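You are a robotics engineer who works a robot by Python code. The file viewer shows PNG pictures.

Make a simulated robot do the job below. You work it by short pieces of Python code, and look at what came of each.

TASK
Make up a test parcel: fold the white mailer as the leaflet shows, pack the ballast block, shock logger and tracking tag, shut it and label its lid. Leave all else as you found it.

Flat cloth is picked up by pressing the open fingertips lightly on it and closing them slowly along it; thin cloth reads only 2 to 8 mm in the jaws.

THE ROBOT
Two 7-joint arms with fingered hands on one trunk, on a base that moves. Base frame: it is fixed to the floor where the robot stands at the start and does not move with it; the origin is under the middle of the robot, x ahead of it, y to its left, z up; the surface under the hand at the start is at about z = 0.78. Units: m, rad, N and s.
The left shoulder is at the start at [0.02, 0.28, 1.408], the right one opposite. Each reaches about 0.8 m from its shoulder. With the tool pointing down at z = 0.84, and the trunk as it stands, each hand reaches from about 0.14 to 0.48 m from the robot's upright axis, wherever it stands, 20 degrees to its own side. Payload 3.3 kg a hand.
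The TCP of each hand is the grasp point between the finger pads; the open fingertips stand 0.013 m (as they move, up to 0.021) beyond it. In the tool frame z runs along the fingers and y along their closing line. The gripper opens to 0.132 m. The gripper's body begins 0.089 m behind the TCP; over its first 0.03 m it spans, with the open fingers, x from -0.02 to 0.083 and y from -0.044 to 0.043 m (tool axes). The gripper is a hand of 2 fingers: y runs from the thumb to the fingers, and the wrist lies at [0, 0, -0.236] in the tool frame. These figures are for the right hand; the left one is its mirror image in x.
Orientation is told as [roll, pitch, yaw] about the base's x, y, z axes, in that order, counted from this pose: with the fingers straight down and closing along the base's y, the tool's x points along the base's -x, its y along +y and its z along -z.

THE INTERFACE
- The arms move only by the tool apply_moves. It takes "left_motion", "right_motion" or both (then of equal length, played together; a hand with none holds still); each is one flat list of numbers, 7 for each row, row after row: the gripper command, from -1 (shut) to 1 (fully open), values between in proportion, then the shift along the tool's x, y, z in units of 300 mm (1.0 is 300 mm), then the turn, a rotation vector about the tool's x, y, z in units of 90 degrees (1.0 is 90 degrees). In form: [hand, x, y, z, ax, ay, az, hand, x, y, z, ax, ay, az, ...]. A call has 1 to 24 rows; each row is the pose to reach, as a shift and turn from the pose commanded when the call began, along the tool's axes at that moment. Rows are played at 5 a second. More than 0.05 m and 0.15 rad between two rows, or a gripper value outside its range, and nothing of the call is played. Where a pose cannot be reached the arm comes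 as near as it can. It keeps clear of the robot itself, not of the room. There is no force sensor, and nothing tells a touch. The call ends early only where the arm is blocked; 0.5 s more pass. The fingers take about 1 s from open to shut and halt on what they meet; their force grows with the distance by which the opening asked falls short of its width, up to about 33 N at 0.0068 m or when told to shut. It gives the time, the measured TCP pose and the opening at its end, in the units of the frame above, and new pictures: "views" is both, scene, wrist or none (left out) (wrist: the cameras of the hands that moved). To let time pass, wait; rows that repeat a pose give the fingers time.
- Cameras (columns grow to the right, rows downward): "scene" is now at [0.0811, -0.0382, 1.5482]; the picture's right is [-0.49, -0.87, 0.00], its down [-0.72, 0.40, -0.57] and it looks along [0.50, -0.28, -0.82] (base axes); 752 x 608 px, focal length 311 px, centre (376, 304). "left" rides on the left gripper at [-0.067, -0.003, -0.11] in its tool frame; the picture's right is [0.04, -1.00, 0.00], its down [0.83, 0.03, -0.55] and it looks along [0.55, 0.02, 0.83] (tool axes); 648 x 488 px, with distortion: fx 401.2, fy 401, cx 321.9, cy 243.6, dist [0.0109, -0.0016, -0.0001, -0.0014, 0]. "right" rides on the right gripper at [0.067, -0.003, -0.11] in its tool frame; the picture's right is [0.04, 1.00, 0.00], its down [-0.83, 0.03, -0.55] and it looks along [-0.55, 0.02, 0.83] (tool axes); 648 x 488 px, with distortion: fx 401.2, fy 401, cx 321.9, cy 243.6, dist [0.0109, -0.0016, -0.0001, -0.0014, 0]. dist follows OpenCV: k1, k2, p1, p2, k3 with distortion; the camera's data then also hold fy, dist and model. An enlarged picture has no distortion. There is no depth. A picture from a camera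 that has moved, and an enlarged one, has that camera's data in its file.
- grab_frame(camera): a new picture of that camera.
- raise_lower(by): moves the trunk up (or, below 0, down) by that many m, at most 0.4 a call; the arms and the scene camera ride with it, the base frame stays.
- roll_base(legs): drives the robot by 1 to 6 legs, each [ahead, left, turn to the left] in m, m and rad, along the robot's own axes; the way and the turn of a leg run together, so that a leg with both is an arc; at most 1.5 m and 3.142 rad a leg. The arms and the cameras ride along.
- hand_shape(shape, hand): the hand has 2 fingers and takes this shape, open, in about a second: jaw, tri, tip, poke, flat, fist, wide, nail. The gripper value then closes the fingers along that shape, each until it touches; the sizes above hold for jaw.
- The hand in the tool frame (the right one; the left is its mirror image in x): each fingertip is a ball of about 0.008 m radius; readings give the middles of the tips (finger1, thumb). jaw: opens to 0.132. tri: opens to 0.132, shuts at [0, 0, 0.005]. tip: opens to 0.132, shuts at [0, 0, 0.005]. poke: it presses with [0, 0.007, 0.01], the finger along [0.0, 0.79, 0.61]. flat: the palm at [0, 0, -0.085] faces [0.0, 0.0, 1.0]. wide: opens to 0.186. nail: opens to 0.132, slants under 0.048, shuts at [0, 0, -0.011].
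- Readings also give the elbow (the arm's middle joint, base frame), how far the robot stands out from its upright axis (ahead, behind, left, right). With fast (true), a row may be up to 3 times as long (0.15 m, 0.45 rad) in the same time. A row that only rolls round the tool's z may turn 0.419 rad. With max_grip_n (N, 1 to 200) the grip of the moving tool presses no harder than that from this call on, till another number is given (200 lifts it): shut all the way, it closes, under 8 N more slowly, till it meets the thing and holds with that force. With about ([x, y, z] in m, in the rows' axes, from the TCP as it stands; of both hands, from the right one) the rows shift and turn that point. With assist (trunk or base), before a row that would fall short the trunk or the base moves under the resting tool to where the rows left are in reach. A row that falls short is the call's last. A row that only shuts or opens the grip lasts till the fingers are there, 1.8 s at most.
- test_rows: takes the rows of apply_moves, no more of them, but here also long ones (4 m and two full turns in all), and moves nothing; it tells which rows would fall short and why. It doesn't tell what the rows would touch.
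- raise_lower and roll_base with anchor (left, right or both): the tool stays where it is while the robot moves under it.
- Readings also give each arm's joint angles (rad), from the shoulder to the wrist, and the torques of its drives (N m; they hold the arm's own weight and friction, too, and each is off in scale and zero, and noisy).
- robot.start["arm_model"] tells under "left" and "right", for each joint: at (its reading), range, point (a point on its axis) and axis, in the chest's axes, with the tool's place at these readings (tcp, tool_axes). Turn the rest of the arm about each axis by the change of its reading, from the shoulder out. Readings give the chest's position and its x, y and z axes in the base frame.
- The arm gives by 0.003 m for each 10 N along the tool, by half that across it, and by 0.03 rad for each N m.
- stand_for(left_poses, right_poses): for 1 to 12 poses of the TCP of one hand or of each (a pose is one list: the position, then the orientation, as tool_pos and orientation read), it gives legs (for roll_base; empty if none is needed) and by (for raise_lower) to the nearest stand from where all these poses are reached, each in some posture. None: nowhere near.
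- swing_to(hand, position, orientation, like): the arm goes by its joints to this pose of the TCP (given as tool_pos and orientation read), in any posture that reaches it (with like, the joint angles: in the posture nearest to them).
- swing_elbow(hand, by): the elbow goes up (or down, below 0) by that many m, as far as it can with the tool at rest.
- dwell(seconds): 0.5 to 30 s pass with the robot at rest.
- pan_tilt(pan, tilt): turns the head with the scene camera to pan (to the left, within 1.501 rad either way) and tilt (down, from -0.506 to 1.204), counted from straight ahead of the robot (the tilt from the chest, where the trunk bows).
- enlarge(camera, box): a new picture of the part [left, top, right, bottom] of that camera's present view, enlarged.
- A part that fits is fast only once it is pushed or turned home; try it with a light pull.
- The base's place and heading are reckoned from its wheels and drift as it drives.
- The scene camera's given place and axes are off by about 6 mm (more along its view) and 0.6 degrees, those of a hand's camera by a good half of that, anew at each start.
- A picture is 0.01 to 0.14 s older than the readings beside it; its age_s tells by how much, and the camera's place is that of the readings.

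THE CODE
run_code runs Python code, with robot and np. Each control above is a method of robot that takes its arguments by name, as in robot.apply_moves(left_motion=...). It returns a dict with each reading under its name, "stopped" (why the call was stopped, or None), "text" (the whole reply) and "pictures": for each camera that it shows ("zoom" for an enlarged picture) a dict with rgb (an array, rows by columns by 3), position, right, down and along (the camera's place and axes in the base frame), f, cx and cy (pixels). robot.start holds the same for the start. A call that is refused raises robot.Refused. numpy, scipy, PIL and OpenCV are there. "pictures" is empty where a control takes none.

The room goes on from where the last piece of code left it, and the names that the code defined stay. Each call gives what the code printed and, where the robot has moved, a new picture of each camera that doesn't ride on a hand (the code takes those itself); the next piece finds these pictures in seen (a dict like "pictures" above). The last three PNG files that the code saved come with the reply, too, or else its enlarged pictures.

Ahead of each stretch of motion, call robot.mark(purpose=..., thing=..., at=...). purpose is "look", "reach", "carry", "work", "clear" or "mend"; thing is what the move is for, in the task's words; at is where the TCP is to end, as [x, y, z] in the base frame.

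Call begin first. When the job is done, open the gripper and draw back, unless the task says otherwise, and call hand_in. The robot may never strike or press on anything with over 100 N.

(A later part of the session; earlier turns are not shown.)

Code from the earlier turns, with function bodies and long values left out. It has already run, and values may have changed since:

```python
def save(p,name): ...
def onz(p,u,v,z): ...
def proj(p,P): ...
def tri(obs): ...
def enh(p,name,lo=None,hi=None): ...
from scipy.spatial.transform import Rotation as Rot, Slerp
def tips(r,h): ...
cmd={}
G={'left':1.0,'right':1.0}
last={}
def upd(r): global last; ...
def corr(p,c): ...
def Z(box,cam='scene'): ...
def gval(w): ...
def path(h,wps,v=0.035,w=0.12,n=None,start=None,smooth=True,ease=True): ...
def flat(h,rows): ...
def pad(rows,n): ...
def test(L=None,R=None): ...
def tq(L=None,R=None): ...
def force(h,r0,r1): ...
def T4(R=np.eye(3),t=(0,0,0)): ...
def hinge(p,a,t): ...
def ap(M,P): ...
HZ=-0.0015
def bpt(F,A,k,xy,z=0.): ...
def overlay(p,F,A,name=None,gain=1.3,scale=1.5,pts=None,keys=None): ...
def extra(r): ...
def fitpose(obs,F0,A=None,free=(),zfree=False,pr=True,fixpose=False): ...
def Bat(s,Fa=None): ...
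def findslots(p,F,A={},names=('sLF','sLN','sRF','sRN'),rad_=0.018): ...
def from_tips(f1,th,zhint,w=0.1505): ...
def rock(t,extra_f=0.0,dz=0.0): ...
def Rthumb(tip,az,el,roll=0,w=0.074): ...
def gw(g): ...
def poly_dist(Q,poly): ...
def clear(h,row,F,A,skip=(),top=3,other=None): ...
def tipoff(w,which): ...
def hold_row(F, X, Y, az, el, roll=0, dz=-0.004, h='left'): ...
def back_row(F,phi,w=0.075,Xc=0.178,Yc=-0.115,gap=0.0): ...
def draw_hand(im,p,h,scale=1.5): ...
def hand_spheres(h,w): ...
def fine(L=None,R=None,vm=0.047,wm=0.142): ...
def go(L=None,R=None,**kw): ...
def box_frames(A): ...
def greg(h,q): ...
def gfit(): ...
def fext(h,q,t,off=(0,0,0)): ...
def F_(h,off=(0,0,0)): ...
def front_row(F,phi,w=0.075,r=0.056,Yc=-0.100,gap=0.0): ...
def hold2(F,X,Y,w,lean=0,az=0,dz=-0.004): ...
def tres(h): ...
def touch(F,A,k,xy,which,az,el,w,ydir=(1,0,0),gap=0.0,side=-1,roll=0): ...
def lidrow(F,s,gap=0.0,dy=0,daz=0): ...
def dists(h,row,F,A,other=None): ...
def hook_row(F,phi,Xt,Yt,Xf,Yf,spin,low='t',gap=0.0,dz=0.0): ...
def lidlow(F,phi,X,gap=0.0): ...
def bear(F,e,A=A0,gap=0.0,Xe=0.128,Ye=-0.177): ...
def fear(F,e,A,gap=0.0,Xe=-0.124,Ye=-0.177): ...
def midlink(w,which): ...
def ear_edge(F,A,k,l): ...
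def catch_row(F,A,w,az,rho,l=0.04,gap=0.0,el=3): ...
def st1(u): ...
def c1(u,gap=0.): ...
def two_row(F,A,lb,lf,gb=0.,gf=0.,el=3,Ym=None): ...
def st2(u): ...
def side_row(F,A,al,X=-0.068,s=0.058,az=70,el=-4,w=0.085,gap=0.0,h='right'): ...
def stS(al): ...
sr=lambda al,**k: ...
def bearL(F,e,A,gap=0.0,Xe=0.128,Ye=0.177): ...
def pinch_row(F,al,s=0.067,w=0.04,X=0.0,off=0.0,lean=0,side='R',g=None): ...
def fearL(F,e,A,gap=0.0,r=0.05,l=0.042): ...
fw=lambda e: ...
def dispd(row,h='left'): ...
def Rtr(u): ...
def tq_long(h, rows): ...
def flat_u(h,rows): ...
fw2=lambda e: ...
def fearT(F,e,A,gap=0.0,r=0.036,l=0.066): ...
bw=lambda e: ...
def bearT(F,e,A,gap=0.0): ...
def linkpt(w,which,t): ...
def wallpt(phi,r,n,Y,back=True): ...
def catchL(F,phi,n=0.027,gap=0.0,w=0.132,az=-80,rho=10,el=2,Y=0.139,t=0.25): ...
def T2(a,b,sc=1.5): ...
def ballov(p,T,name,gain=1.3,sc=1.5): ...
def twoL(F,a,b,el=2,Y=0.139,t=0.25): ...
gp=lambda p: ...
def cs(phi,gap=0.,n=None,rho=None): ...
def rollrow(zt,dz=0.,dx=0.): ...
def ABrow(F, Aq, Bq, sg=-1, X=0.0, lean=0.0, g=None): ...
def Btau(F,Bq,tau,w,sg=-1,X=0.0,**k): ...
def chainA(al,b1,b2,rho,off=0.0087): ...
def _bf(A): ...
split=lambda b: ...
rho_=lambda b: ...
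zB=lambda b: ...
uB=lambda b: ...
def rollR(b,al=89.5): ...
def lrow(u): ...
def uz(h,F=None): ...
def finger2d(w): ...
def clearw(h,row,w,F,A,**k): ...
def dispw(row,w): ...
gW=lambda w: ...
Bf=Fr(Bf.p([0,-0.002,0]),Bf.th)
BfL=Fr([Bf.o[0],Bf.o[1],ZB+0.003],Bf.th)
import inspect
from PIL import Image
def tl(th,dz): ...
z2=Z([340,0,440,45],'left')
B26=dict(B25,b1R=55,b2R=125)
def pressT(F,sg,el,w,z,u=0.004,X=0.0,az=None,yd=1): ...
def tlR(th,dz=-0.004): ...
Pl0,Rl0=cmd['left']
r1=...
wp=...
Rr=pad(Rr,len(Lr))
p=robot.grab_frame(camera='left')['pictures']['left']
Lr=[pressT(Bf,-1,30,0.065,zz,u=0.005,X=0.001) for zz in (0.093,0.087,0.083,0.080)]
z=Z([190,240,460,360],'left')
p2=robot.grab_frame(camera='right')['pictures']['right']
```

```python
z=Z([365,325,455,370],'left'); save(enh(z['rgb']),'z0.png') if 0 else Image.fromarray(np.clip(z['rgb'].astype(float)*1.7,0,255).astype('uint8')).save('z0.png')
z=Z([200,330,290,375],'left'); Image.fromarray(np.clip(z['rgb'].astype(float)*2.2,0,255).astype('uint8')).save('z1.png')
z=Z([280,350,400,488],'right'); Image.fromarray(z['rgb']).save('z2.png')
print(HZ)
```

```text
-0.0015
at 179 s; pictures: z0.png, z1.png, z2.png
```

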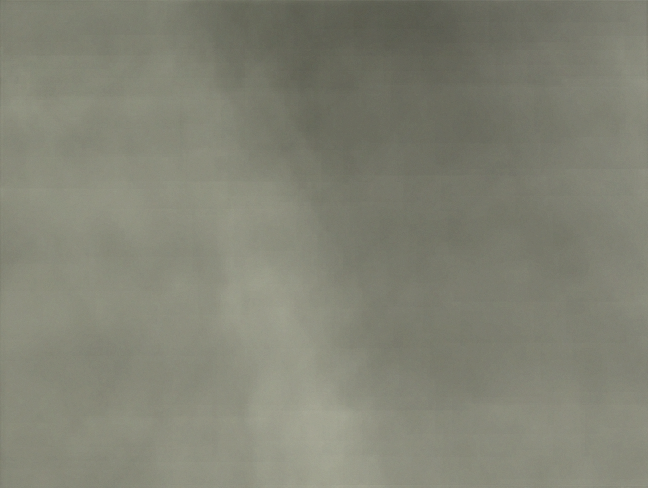

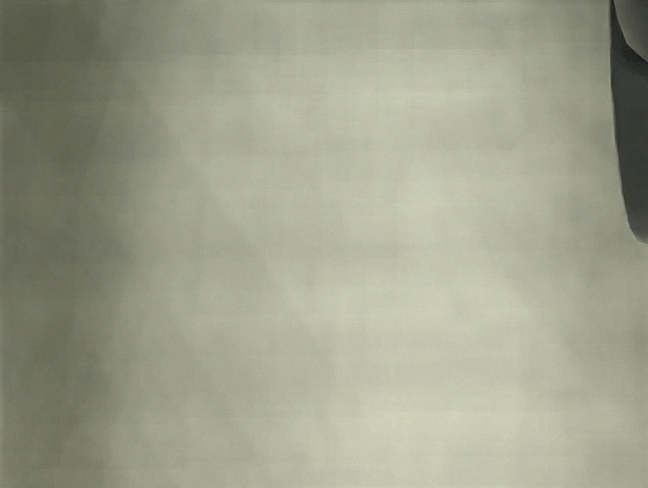

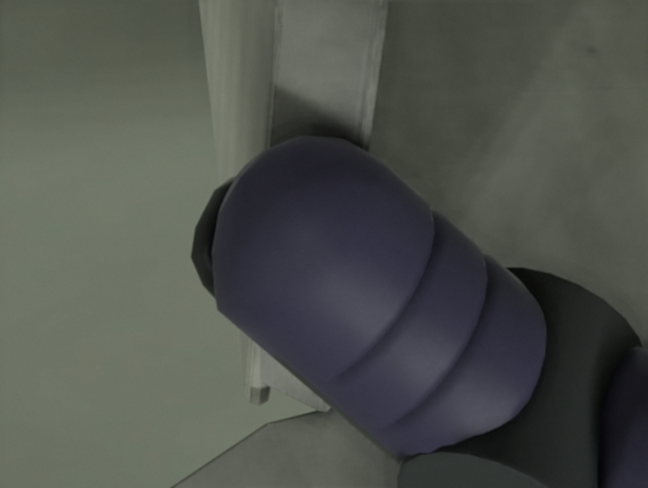

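```python
def ZS(box,cam,name,gain=1.6):
    z=Z(box,cam); Image.fromarray(np.clip(z['rgb'].astype(float)*gain,0,255).astype('uint8')).save(name); return z
ZS([365,285,465,325],'left','z0.png',1.8); ZS([195,290,295,330],'left','z1.png',2.3);
```

```text
at 179 s; pictures: z0.png, z1.png
```

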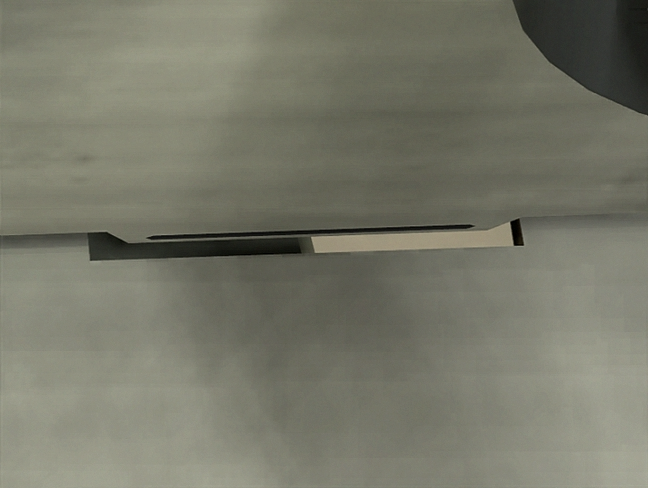

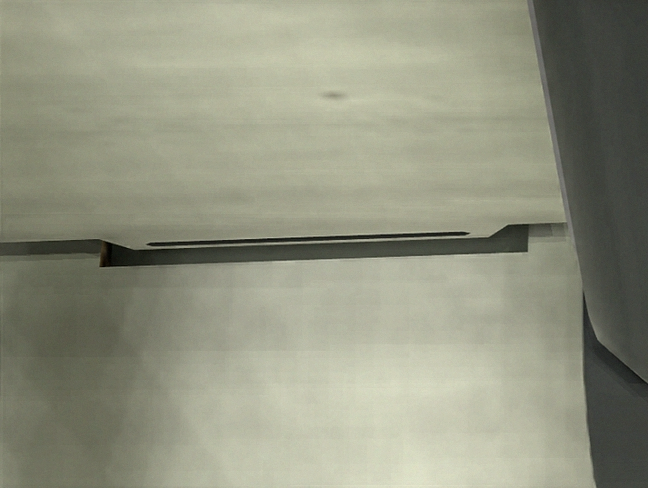

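```python
rr=cmd['right']+(-1.0,)
Lr=[pressT(Bf,-1,30,0.065,zz,u=0.005,X=0.001) for zz in (0.078,0.076,0.074)]
go(L=Lr,R=[rr]*3,max_grip_n=7)
print(F_('right'),F_('left'),Bf.inv(tips(last,'right')),Bf.inv(tips(last,'left')))
ZS([365,280,465,320],'left','z0.png',1.8); ZS([195,285,295,325],'left','z1.png',2.3);
```

```text
left RB [ 0.3203 -0.1193  0.8662] err mm [-0.4 -1.5  5.8] rot [-0.015  0.004 -0.005] w 0.0646 
   q [1.004, 0.244, -1.581, 1.471, -0.476, 0.124, 2.412] tau [8.26, 0.36, 0.13, -0.97, -1.3, -1.73, -0.09] tips [[-0.0006, 0.0399, 0.0055], [-0.0002, -0.0412, 0.0046]]
right RB [ 0.3204 -0.1208  0.8228] err mm [1.4 2.7 1.7] rot [ 0.003  0.002 -0.006] w 0.0119 
   q [1.613, 0.255, -2.101, 1.894, -0.942, -0.155, 1.703] tau [8.36, -0.31, 2.19, 0.37, -0.13, 0.16, -0.09] tips [[0.0, 0.0101, 0.0039], [-0.0008, -0.0114, 0.0018]]
t 179.9 chest [0.0529, 0.1101, 1.2335]
[-0.4 -0.  -8.6] [  1.8  -2.4 -13.6] [[ 0.0011 -0.1097  0.0362]
 [ 0.0018 -0.1313  0.0357]] [[ 0.0406 -0.124   0.0801]
 [-0.0405 -0.1226  0.0803]]
at 180 s; pictures: scene, z0.png, z1.png
```

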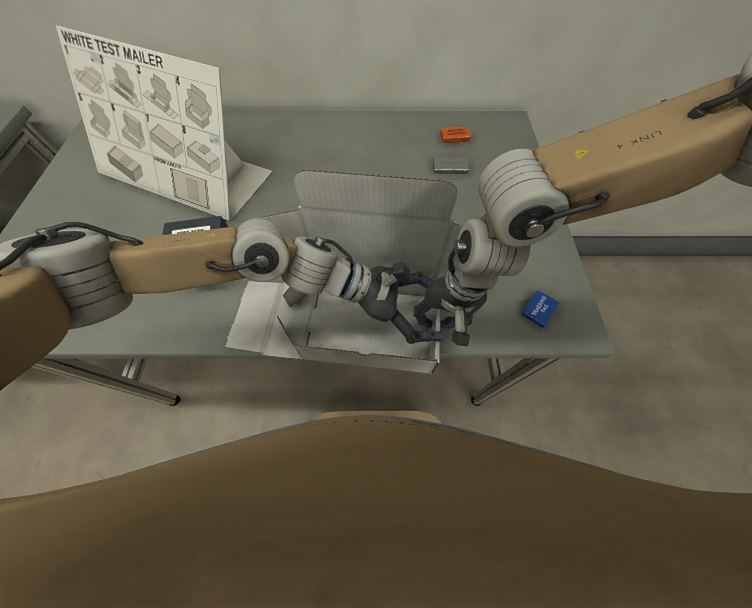

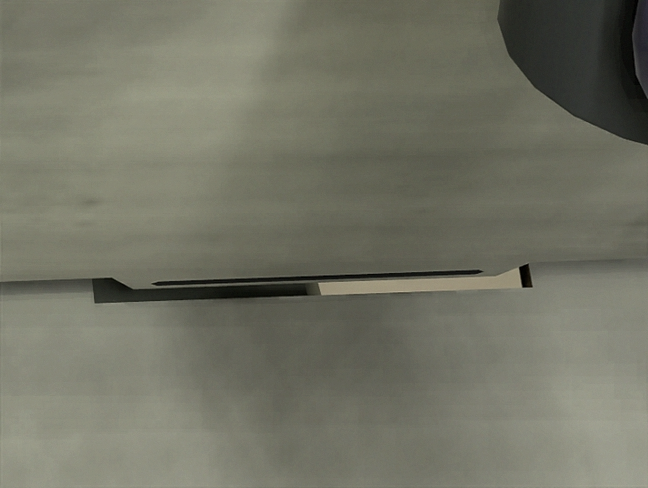

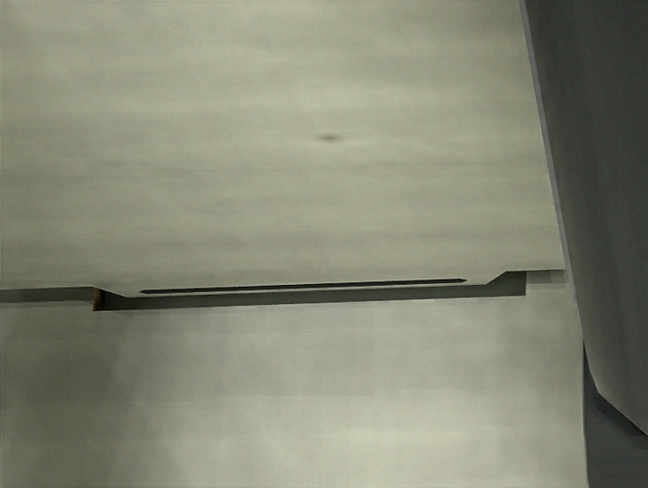

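```python
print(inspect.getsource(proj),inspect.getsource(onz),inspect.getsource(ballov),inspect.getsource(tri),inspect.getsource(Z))
z=ZS([250,40,450,190],'right','z0.png',1.3)
zb=ZS([240,330,440,480],'right','z1.png',1.3)
for t in tips(last,'left'): print(proj(z,t),proj(zb,t))
for u in (0,0.005,0.01): print(u,[proj(z,Bf.p([X,-0.1265+u,0.0735])) for X in(-0.04,)],[proj(zb,Bf.p([X,-0.1265+u,0.0735])) for X in(0.02,0.04)])
```

```text
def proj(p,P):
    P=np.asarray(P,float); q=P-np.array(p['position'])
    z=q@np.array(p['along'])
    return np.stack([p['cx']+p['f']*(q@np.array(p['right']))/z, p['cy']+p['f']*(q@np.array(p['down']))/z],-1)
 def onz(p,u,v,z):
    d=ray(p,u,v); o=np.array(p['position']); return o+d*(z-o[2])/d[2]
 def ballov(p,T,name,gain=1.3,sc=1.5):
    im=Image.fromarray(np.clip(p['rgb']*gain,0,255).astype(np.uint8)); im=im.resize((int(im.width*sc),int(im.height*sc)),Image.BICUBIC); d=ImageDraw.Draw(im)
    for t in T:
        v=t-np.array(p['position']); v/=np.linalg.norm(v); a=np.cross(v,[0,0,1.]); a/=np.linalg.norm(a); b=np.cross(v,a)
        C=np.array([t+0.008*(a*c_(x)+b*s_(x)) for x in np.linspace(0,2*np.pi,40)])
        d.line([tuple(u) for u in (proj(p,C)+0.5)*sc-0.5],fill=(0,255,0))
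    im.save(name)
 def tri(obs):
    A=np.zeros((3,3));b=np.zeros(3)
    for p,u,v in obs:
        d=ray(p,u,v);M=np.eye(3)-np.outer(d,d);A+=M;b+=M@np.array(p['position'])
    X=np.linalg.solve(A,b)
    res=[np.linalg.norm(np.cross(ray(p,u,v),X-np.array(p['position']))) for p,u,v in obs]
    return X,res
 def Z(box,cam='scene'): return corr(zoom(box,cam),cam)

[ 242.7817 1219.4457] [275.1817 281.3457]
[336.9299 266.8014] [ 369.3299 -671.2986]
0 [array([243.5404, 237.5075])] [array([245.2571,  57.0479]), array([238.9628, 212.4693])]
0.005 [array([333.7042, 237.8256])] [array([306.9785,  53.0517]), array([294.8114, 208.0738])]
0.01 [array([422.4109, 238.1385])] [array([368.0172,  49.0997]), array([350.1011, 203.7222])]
at 180 s; pictures: z0.png, z1.png
```

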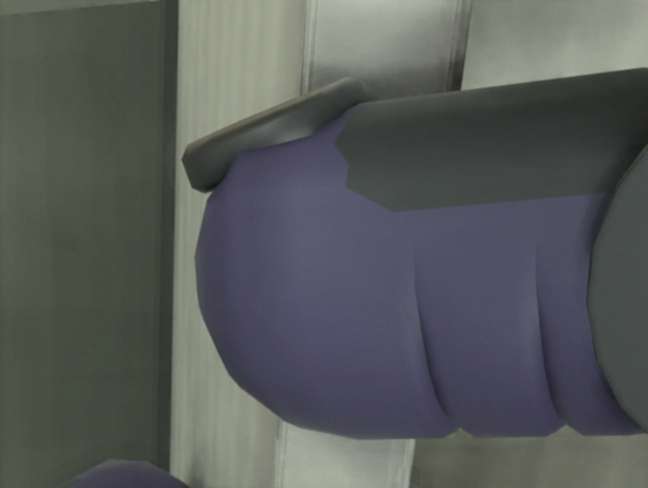

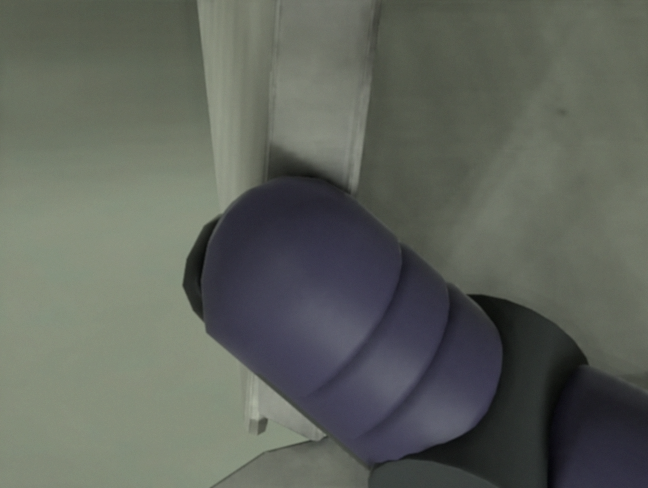

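```python
Lr=[pressT(Bf,-1,30,0.065,zz,u=uu,X=0.001) for zz,uu in ((0.083,0.0065),(0.084,0.0105),(0.080,0.0108),(0.076,0.011),(0.073,0.0115))]
robot.mark(purpose='work',thing='top of the right inner wall of the mailer',at=list(Lr[-1][0]))
go(L=Lr)
print(F_('right'),F_('left'),Bf.inv(tips(last,'right')),Bf.inv(tips(last,'left')))
ZS([365,270,465,310],'left','z0.png',1.8); ZS([195,275,295,315],'left','z1.png',2.3); ZS([240,40,480,488],'right','z2.png',1.3);
```

```text
left RB [ 0.3218 -0.1129  0.8681] err mm [ 0.3 -1.6  8.7] rot [-0.02   0.004  0.   ] w 0.0645 
   q [1.002, 0.265, -1.571, 1.487, -0.482, 0.126, 2.407] tau [5.72, 2.75, -2.47, -1.85, -2.67, -2.43, -0.17] tips [[-0.0006, 0.0399, 0.0055], [0.0001, -0.0399, 0.0041]]
t 181.1 chest [0.0529, 0.1101, 1.2337]
[-0.7  0.1 -8.3] [  1.1  -0.5 -18.9] [[ 0.001  -0.11    0.0357]
 [ 0.0008 -0.1321  0.0336]] [[ 0.0414 -0.1174  0.082 ]
 [-0.0384 -0.1158  0.0822]]
at 181 s; pictures: scene, z0.png, z1.png, z2.png
```

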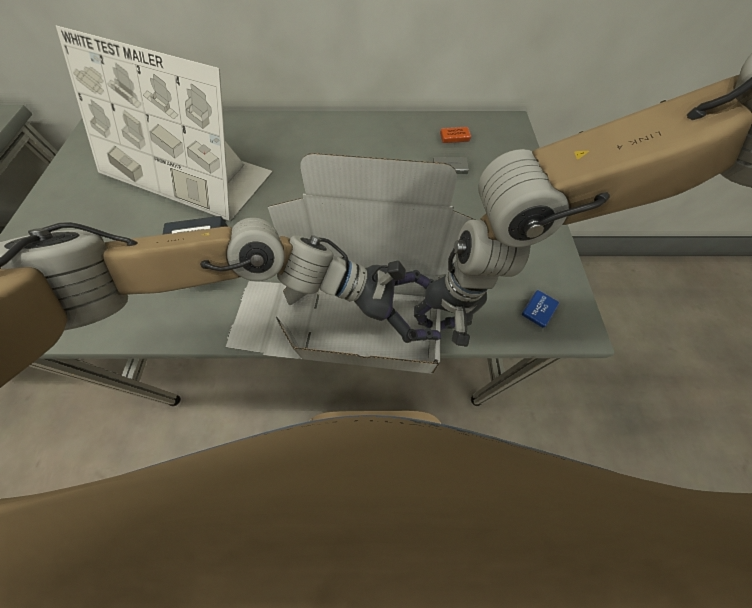

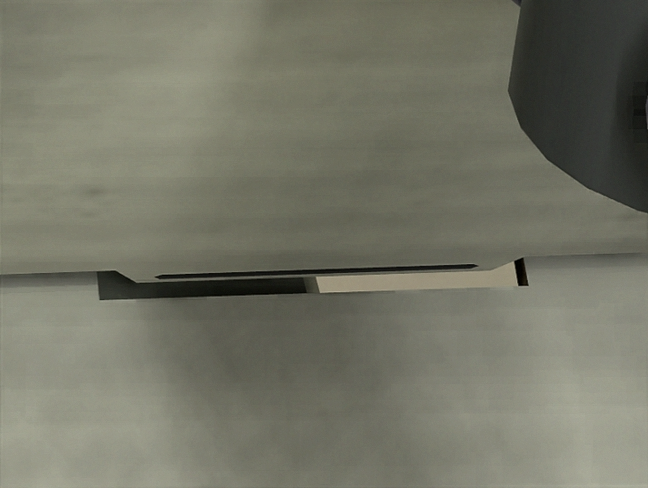

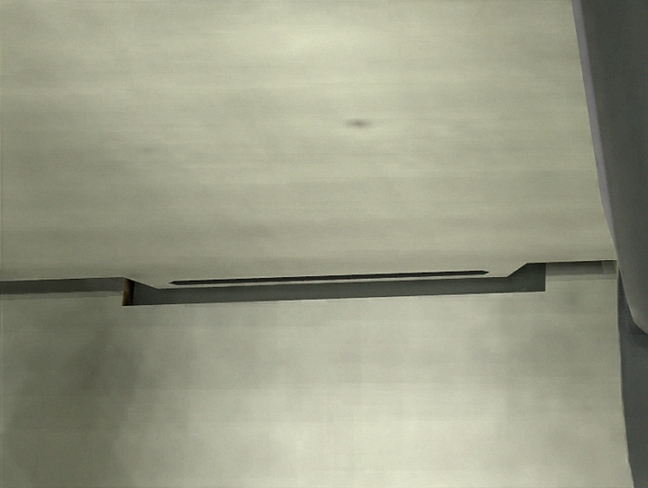

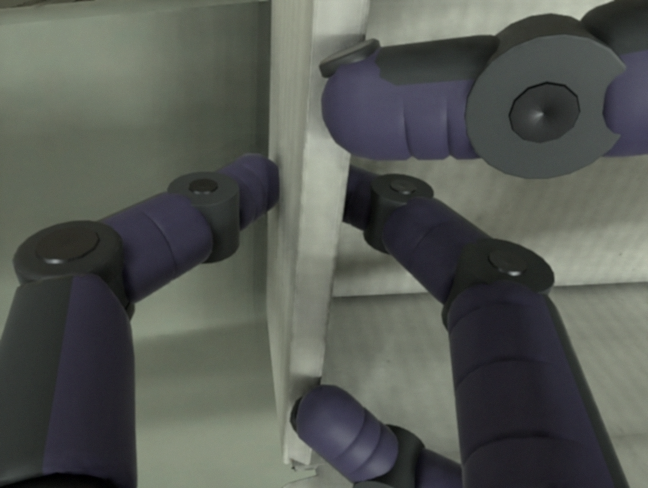

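```python
Lr=[pressT(Bf,-1,30,0.065,zz,u=uu,X=0.001) for zz,uu in ((0.070,0.012),(0.067,0.0125),(0.064,0.013))]
go(L=Lr)
print(F_('right'),F_('left'),Bf.inv(tips(last,'right')),Bf.inv(tips(last,'left')))
ZS([365,265,465,305],'left','z0.png',1.8); ZS([195,270,295,310],'left','z1.png',2.3); ZS([240,40,480,488],'right','z2.png',1.3);
```

```text
!! None []
left RB [ 0.3223 -0.113   0.8676] err mm [ 0.6 -3.2 17.2] rot [-0.038  0.005  0.001] w 0.0644 
   q [0.99, 0.265, -1.567, 1.468, -0.469, 0.15, 2.391] tau [0.84, 6.63, -9.19, -6.8, -5.57, -5.43, -0.27] tips [[-0.0006, 0.0399, 0.0055], [0.0, -0.0428, 0.004]]
Traceback (most recent call last):
  File "code158", line 2, in <module>
    go(L=Lr)
    ~~^^^^^^
  File "code41", line 14, in go
    return play(L,R,**kw)
  File "code21", line 51, in play
    if bad: rep(D.keys()); raise RuntimeError('short at rows %d-%d'%(a,b))
                           ^^^^^^^^^^^^^^^^^^^^^^^^^^^^^^^^^^^^^^^^^^^^^^^
RuntimeError: short at rows 0-3
at 182 s; pictures: scene
```

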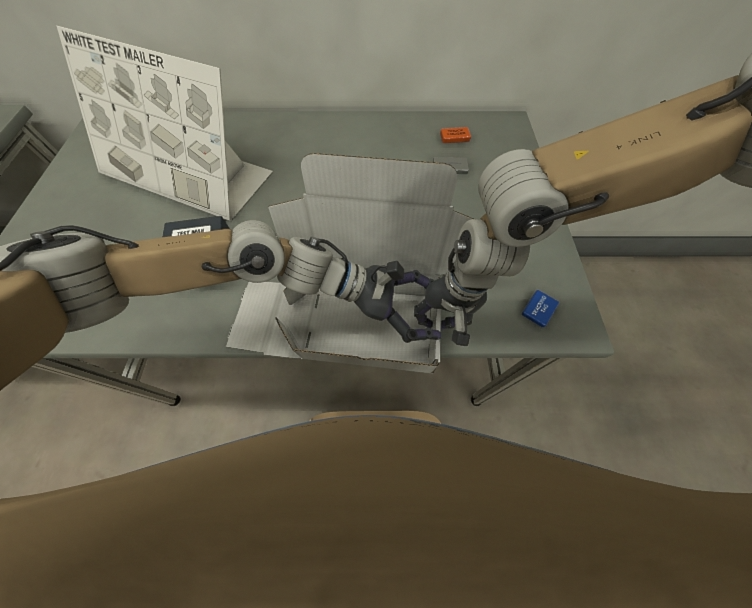

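```python
print(F_('right'),F_('left'),Bf.inv(tips(last,'right')),Bf.inv(tips(last,'left')))
ZS([365,265,465,305],'left','z0.png',1.8); ZS([195,270,295,310],'left','z1.png',2.3); ZS([260,400,380,488],'right','z2.png',1.3);
```

```text
[-1.4  0.5 -6.6] [  3.6  -3.4 -38. ] [[ 0.0008 -0.1119  0.0344]
 [ 0.0009 -0.133   0.0325]] [[ 0.0419 -0.1174  0.0816]
 [-0.0408 -0.1158  0.0819]]
at 182 s; pictures: z0.png, z1.png, z2.png
```

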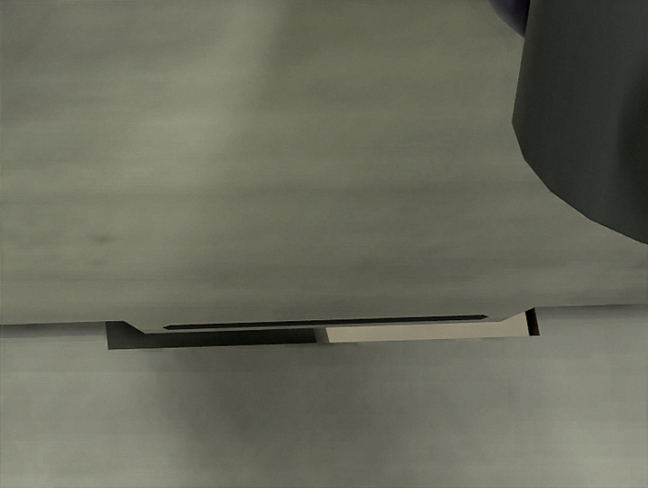

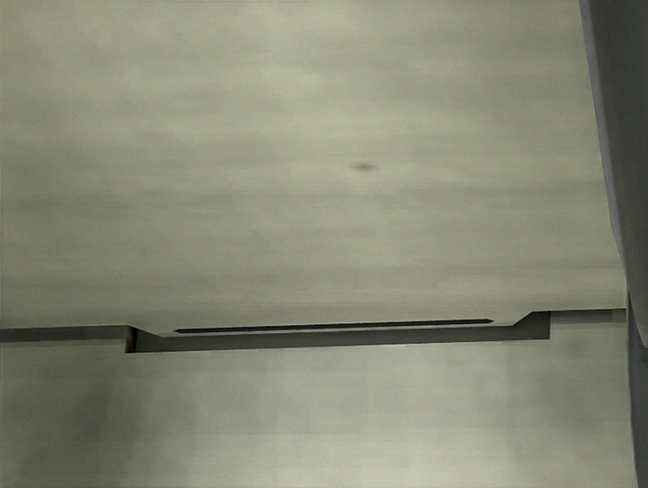

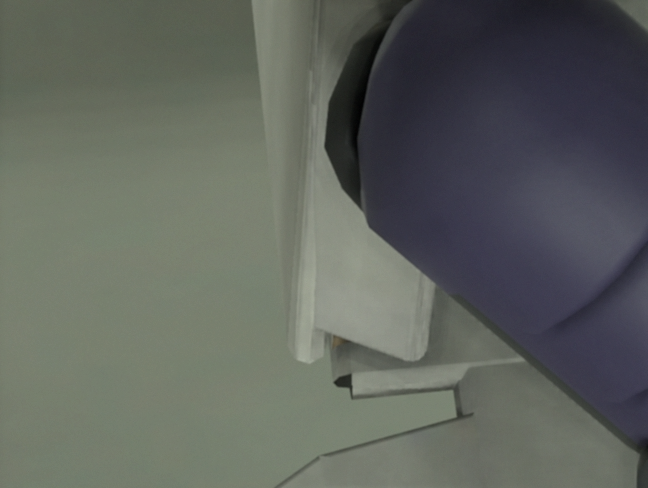

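```python
zf=Z([365,275,465,315],'left'); zb=Z([195,280,295,320],'left')
def crops(z,boxes,name,k=8,gain=2.0,stack='h'):
    ims=[]
    for b in boxes:
        im=Image.fromarray(np.clip(z['rgb'].astype(float)*gain,0,255).astype('uint8')).crop(b).resize(((b[2]-b[0])*k,(b[3]-b[1])*k),Image.BICUBIC); ims.append(np.array(im))
    return np.concatenate(ims,1)
a=crops(zf,[(95,245,170,295),(475,232,550,282)],None); b=crops(zb,[(115,248,190,298),(485,235,560,285)],None,gain=2.6)
Image.fromarray(np.concatenate([a,b],0)).save('c.png')
print(BfL.inv(np.array(zf['position'])),BfL.R.T@np.array(zf['along']),zf['f'])
```

```text
[-0.0013 -0.0457  0.1944] [ 0.0216 -0.4799 -0.877 ] 2601.7
at 182 s; pictures: c.png
```

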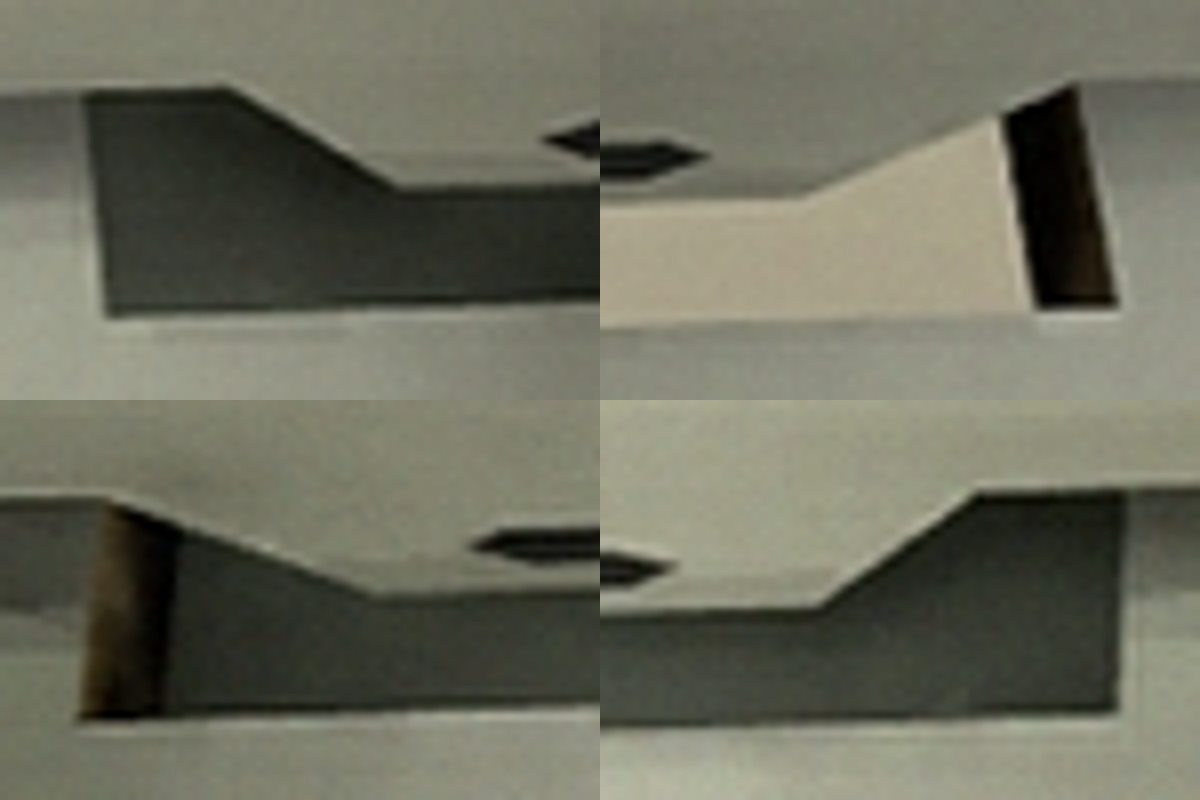

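```python
def tabsolve(zf,zb,slot,bot,top,F=BfL):
    def pts(L,h): return np.array([F.inv(onz(z,u-0.5,v-0.5,F.o[2]+h)) for z,(u,v) in zip((zf,zf,zb,zb),L)])
    S=pts(slot,0); sep=S[2:,0].mean()-S[:2,0].mean(); print('slots',S[:,:2].round(4).tolist(),'sep',sep)
    for nm,L in(('bottom',bot),('top',top)):
        hs=np.linspace(-0.006,0.012,181); e=[(lambda T:T[2:,0].mean()-T[:2,0].mean())(pts(L,h))-sep for h in hs]; h=hs[np.argmin(np.abs(e))]; T_=pts(L,h)
        print(nm,'h mm',round(h*1000,1),'d mm',((S[:,1]-T_[:,1])*1000).round(2),'len',np.abs(np.diff(T_[:,0]))[[0,2]].round(4),'dx',round((T_[:,0].mean()-S[:,0].mean())*1000,2))
tabsolve(zf,zb,[(108.25,284.6),(539.75,270.1),(125,288),(549.75,273.9)],[(144.5,268.75),(501,256.5),(161.5,272.6),(512.5,260.9)],[(123.5,256),(535,242.25),(128.75,260.1),(532.25,246.6)])
# slot width from the left slots in the scene camera
zs=ZS([290,295,335,350],'scene','z0.png',1.3)
print([proj(zs,Bf.p([X,0.1195+d,0])).round(0) for X in(-0.043,0.043) for d in(-0.002,0.002)])
```

```text
slots [[-0.0263, -0.1174], [-0.06, -0.1175], [0.0594, -0.1173], [0.0257, -0.1173]] sep 0.0857513450880947
bottom h mm 0.4 d mm [1.07 1.08 1.04 1.03] len [0.0279 0.0279] dx 0.01
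top h mm 3.2 d mm [1.12 1.1  1.11 1.11] len [0.0318 0.0317] dx -0.02
[array([347., 493.]), array([325., 490.]), array([440.,  70.]), array([420.,  68.])]
at 182 s; pictures: z0.png
```

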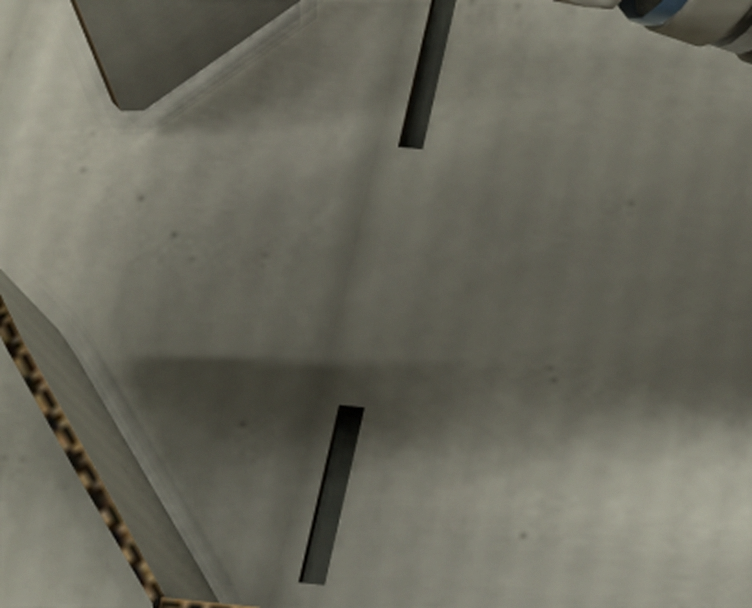

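```python
zi=Z([235,0,315,45],'left'); zo=dict(z2); zo.update(f=zi['f'],cx=zi['cx'],cy=zi['cy'])
print(z2['f'],BfL.inv(np.array(z2['position'])))
tabsolve(z2,zo,[(377,240),(91,253),(67,359),(419,343)],[(358,235),(120,247),(90,350),(385,337)],[(376,206),(103,219),(65,317),(401,300)])
print([proj(seen['scene'],Bf.p([X,0.279,0])).round(0) for X in(-0.043,0.043)])
ZS([215,280,265,345],'scene','z0.png',1.3);
ZS([280,335,460,385],'scene','z1.png',1.3);
p=corr(seen['scene'],'scene'); overlay(p,Bf,B26,'s.png',scale=2)
```

```text
2606.0 [-0.0036  0.2058  0.1322]
slots [[-0.0606, -0.1175], [-0.0267, -0.1175], [0.059, -0.1171], [0.0252, -0.1171]] sep 0.0857392198850874
bottom h mm 2.1 d mm [-3.52 -3.85 -3.37 -3.46] len [0.0279 0.0279] dx -0.09
top h mm 5.0 d mm [-2.91 -3.06 -2.94 -2.58] len [0.0318 0.0316] dx -0.03
[array([237., 329.]), array([250., 292.])]
at 182 s; pictures: z0.png, z1.png, s.png
```

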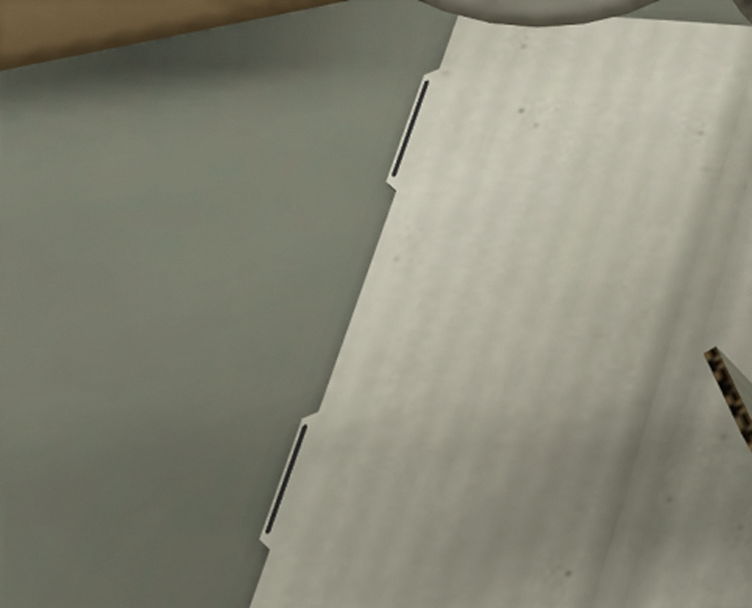

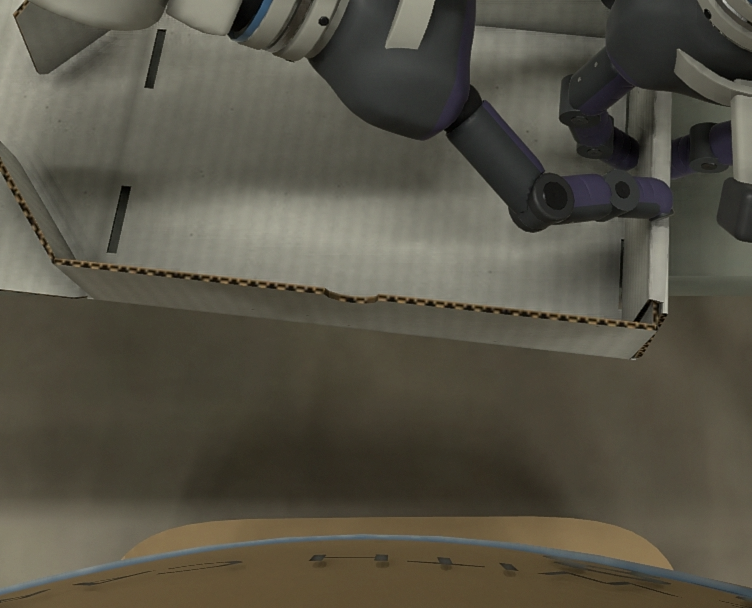

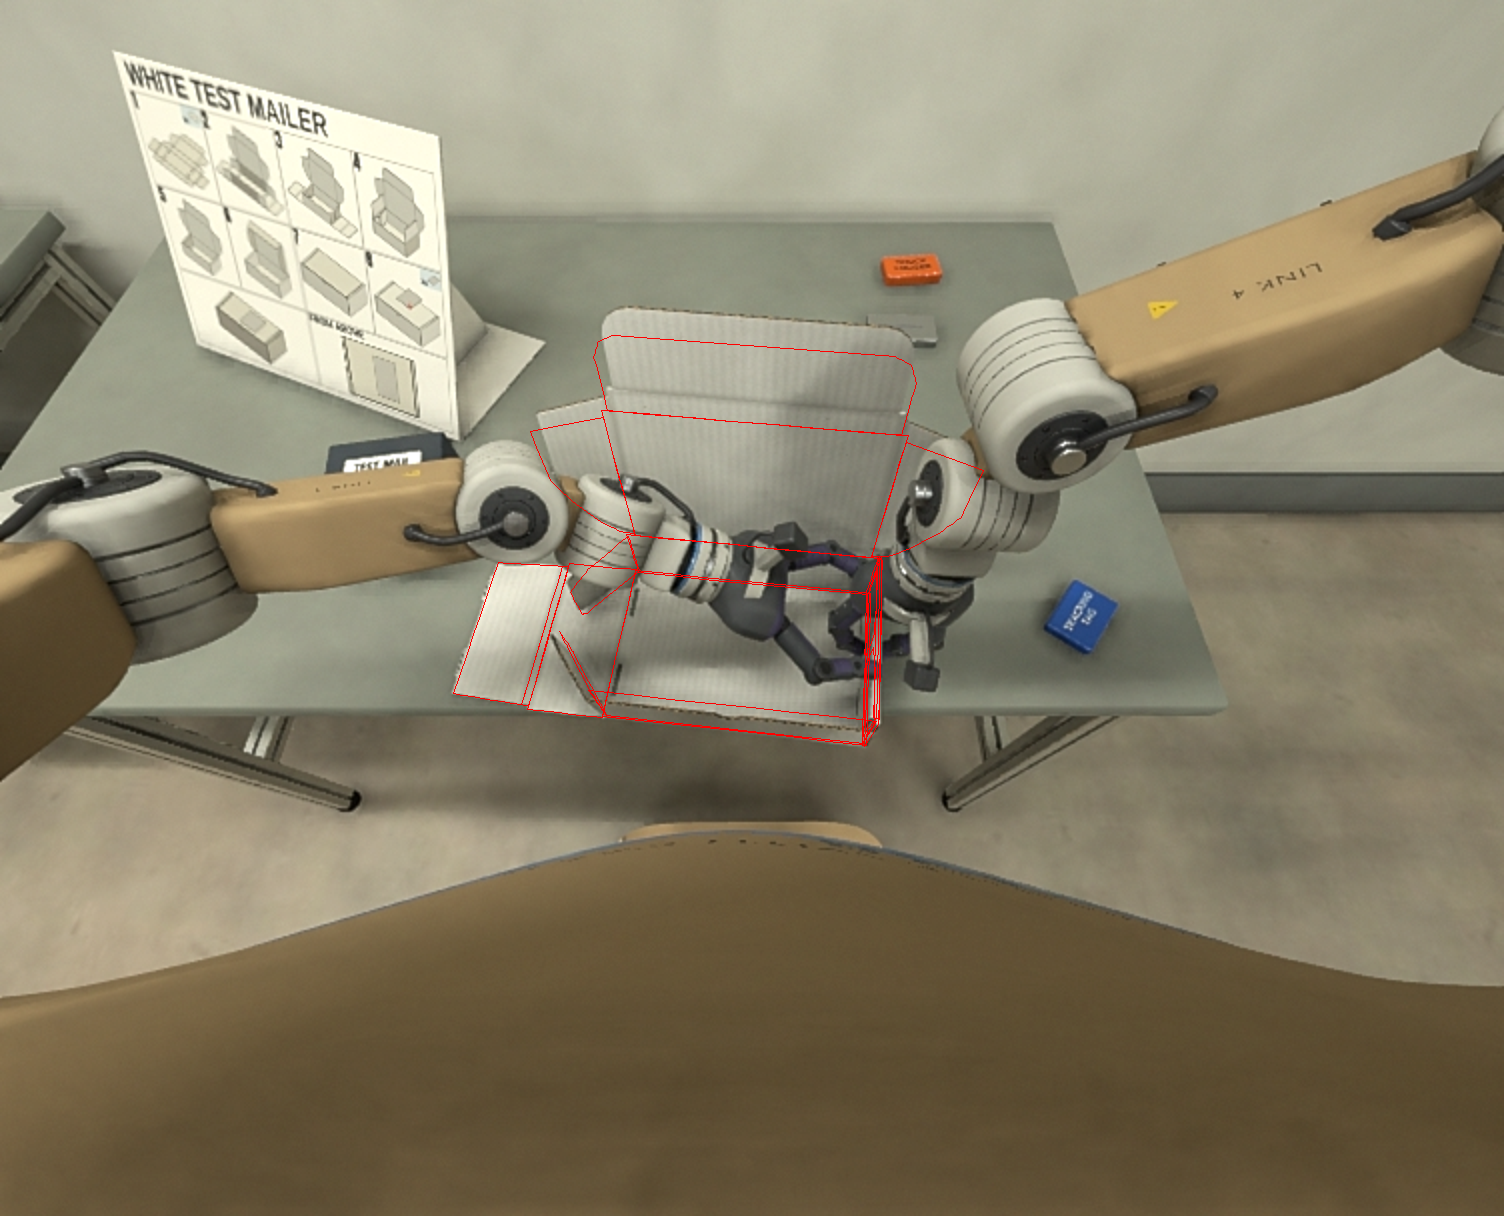

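```python
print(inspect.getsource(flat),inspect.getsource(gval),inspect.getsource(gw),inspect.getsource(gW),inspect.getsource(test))
B27=dict(B26,front=84,back=86,b1R=67,b2R=113)
wp=[pressT(Bf,-1,30,0.065,0.09,u=0.011,X=0.001),pressT(Bf,-1,30,0.065,0.108,u=0.035,X=-0.003),pressT(Bf,-1,26,0.065,0.112,u=0.1265+0.11,X=-0.006),pressT(Bf,-1,20,0.075,0.098,u=0.1265+0.172,X=-0.004),(r1[-1][0],r1[-1][1],gval(0.11))]
Lr=path('left',wp,v=0.042)
for l in Lr: print(Bf.inv(l[0]).round(3),round(gw(l[2]),3),clear('left',l,Bf,B27),'|',dispd(l))
robot.mark(purpose='mend',thing='front and back walls of the mailer',at=list(Pl0))
go(L=Lr)
upd(robot.hand_shape(shape='wide',hand='left'))
print(last['left_width'],F_('right'),F_('left'),last['right_width'])
p=robot.grab_frame(camera='left')['pictures']['left']; overlay(p,BfL,B27,'l.png')
zl=ZS([230,0,440,90],'left','z1.png',1.4)
```

```text
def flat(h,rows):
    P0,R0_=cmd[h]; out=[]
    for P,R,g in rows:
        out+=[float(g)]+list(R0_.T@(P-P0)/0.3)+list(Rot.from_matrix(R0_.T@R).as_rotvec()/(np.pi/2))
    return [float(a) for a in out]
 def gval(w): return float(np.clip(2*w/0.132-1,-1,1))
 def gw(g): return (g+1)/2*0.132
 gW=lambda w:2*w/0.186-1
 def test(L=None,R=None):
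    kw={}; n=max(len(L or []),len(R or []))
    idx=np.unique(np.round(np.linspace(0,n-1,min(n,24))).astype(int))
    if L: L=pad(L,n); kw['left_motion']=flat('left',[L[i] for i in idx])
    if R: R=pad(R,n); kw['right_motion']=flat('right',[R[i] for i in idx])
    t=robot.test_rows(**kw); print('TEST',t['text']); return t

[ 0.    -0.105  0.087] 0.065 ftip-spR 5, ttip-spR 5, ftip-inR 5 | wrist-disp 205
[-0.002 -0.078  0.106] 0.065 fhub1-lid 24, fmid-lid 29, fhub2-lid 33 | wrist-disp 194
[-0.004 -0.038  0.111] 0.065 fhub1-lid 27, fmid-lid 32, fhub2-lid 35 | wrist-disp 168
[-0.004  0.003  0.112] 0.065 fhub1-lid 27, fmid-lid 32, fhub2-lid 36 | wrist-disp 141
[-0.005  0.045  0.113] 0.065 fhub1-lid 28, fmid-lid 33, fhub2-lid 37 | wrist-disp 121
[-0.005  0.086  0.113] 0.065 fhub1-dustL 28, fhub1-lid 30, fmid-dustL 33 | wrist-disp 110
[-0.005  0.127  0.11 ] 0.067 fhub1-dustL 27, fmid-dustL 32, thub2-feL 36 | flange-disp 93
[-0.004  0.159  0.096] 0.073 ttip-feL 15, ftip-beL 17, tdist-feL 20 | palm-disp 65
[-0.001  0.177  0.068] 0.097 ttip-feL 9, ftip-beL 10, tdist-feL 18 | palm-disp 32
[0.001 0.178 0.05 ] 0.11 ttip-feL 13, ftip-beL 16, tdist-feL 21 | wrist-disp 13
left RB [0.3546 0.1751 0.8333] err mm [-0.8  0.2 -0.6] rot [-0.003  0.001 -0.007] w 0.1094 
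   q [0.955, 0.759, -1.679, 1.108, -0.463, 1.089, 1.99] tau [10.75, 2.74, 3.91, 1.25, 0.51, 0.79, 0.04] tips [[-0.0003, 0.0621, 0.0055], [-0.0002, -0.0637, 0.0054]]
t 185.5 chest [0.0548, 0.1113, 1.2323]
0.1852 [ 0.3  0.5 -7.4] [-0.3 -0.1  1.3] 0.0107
at 186 s; pictures: scene, l.png, z1.png
```

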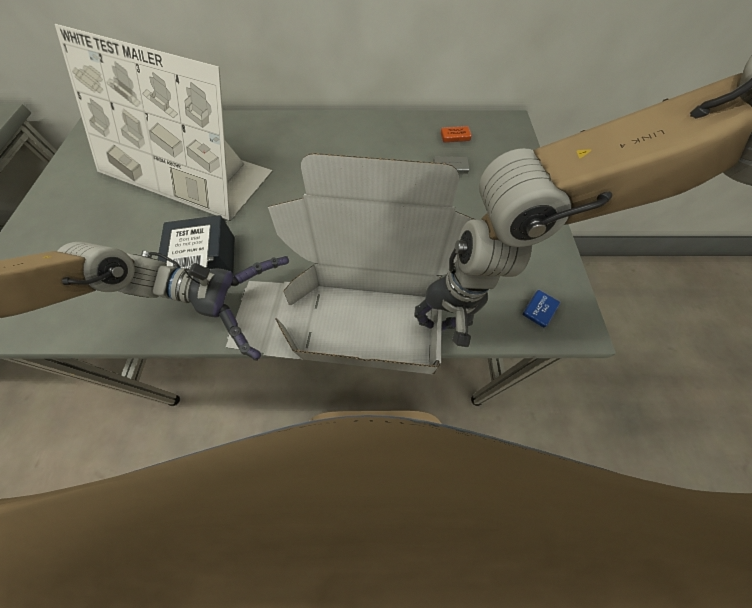

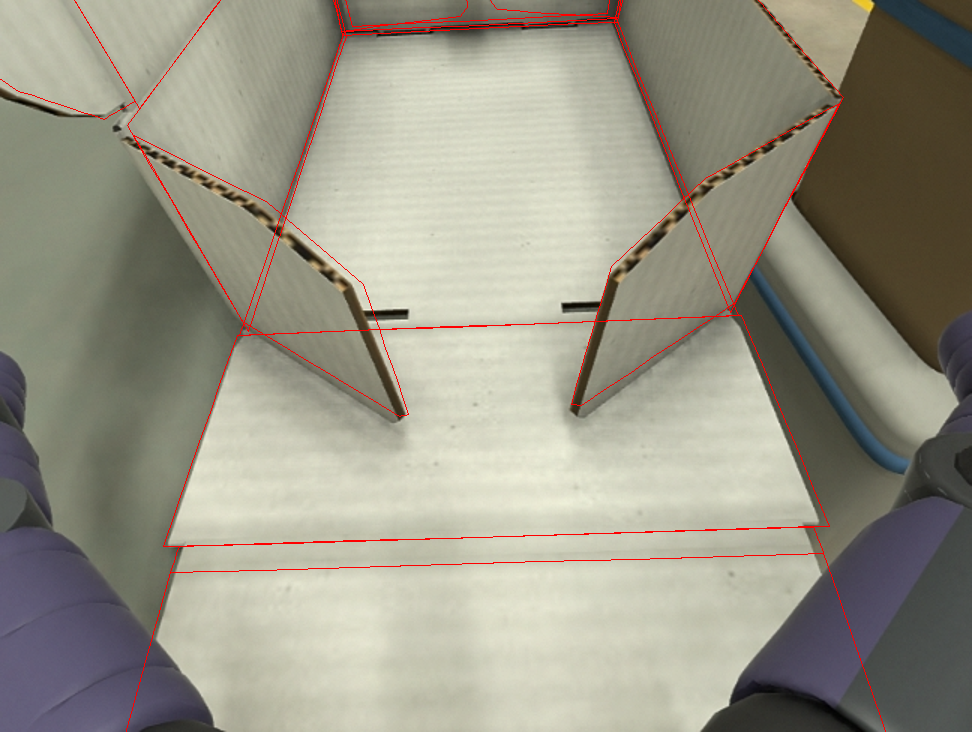

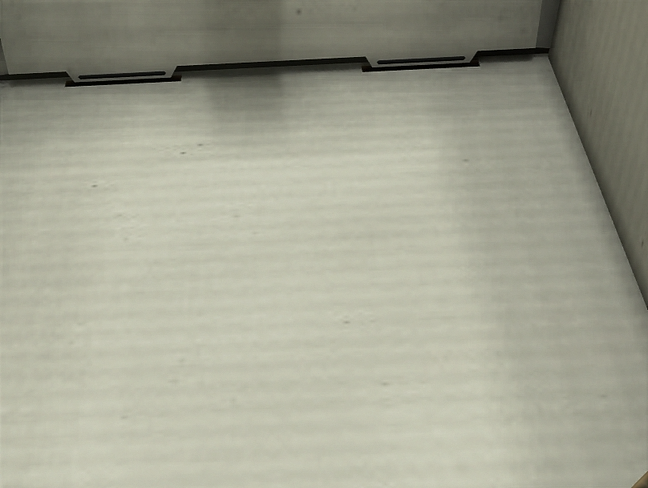

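```python
SH={'left':'wide','right':'jaw'}
def gv(w): return 2*w/0.132-1
def flat(h,rows):
    P0_,R0_=cmd[h]; out=[]
    for P,R,g in rows:
        if SH[h]=='wide': g=gW(gw(g))
        out+=[float(np.clip(g,-1,1))]+list(R0_.T@(P-P0_)/0.3)+list(Rot.from_matrix(R0_.T@R).as_rotvec()/(np.pi/2))
    return [float(a) for a in out]
G['left']=gv(0.186)
zA=Z([235,10,315,40],'left'); zB_=Z([335,5,415,35],'left')
B27['back']=84.5
Lr=[(Pl0+Bf.R@[0,dy,dz],Rl0,gv(w)) for dy,dz,w in ((0.04,0.006,0.186),(0.015,0.0,0.186),(0,0,0.186),(0,0,0.17),(0,0,0.155))]
for l in Lr[:3]: print(clearw('left',l,0.186,Bf,B27),dispw(l,0.186))
robot.mark(purpose='mend',thing='front and back walls of the mailer',at=list(Pl0))
go(L=Lr,max_grip_n=18)
print(F_('right'),F_('left'),last['right_width'])
p=robot.grab_frame(camera='left')['pictures']['left']; overlay(p,BfL,dict(B27,front=90,back=90),'l.png')
zC=Z([235,10,315,40],'left'); zD=Z([345,5,425,35],'left')
def g8(z,g): return np.clip(z['rgb'].astype(float)*g,0,255).astype('uint8')
Image.fromarray(np.concatenate([np.concatenate([g8(zA,1.8),g8(zB_,1.8)],1),np.concatenate([g8(zC,2),g8(zD,2)],1)],0)).save('c.png')
```

```text
ttip-feL 35, thub2-feL 35, tdist-feL 36 wrist-disp 11
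ttip-feL 15, ttip-front 16, thub2-feL 16 wrist-disp 10
thub2-feL 4, tdist-feL 4, tdist-front 5 wrist-disp 12
left RB [0.3487 0.1172 0.8218] err mm [ 0.3  1.9 -0.1] rot [-0.005 -0.001 -0.005] w 0.1642 
   q [0.888, 0.677, -1.604, 1.168, -0.45, 0.934, 2.018] tau [10.38, -0.46, 3.05, 1.86, 0.41, 0.42, 0.05] tips [[-0.0003, 0.0849, -0.0029], [0.0001, -0.0889, -0.0058]]
t 188.9 chest [0.0546, 0.1114, 1.2324]
[ 0.5  2.3 -7.9] [-0.6 -4.1 -1.6] 0.0108
at 189 s; pictures: scene, l.png, c.png
```

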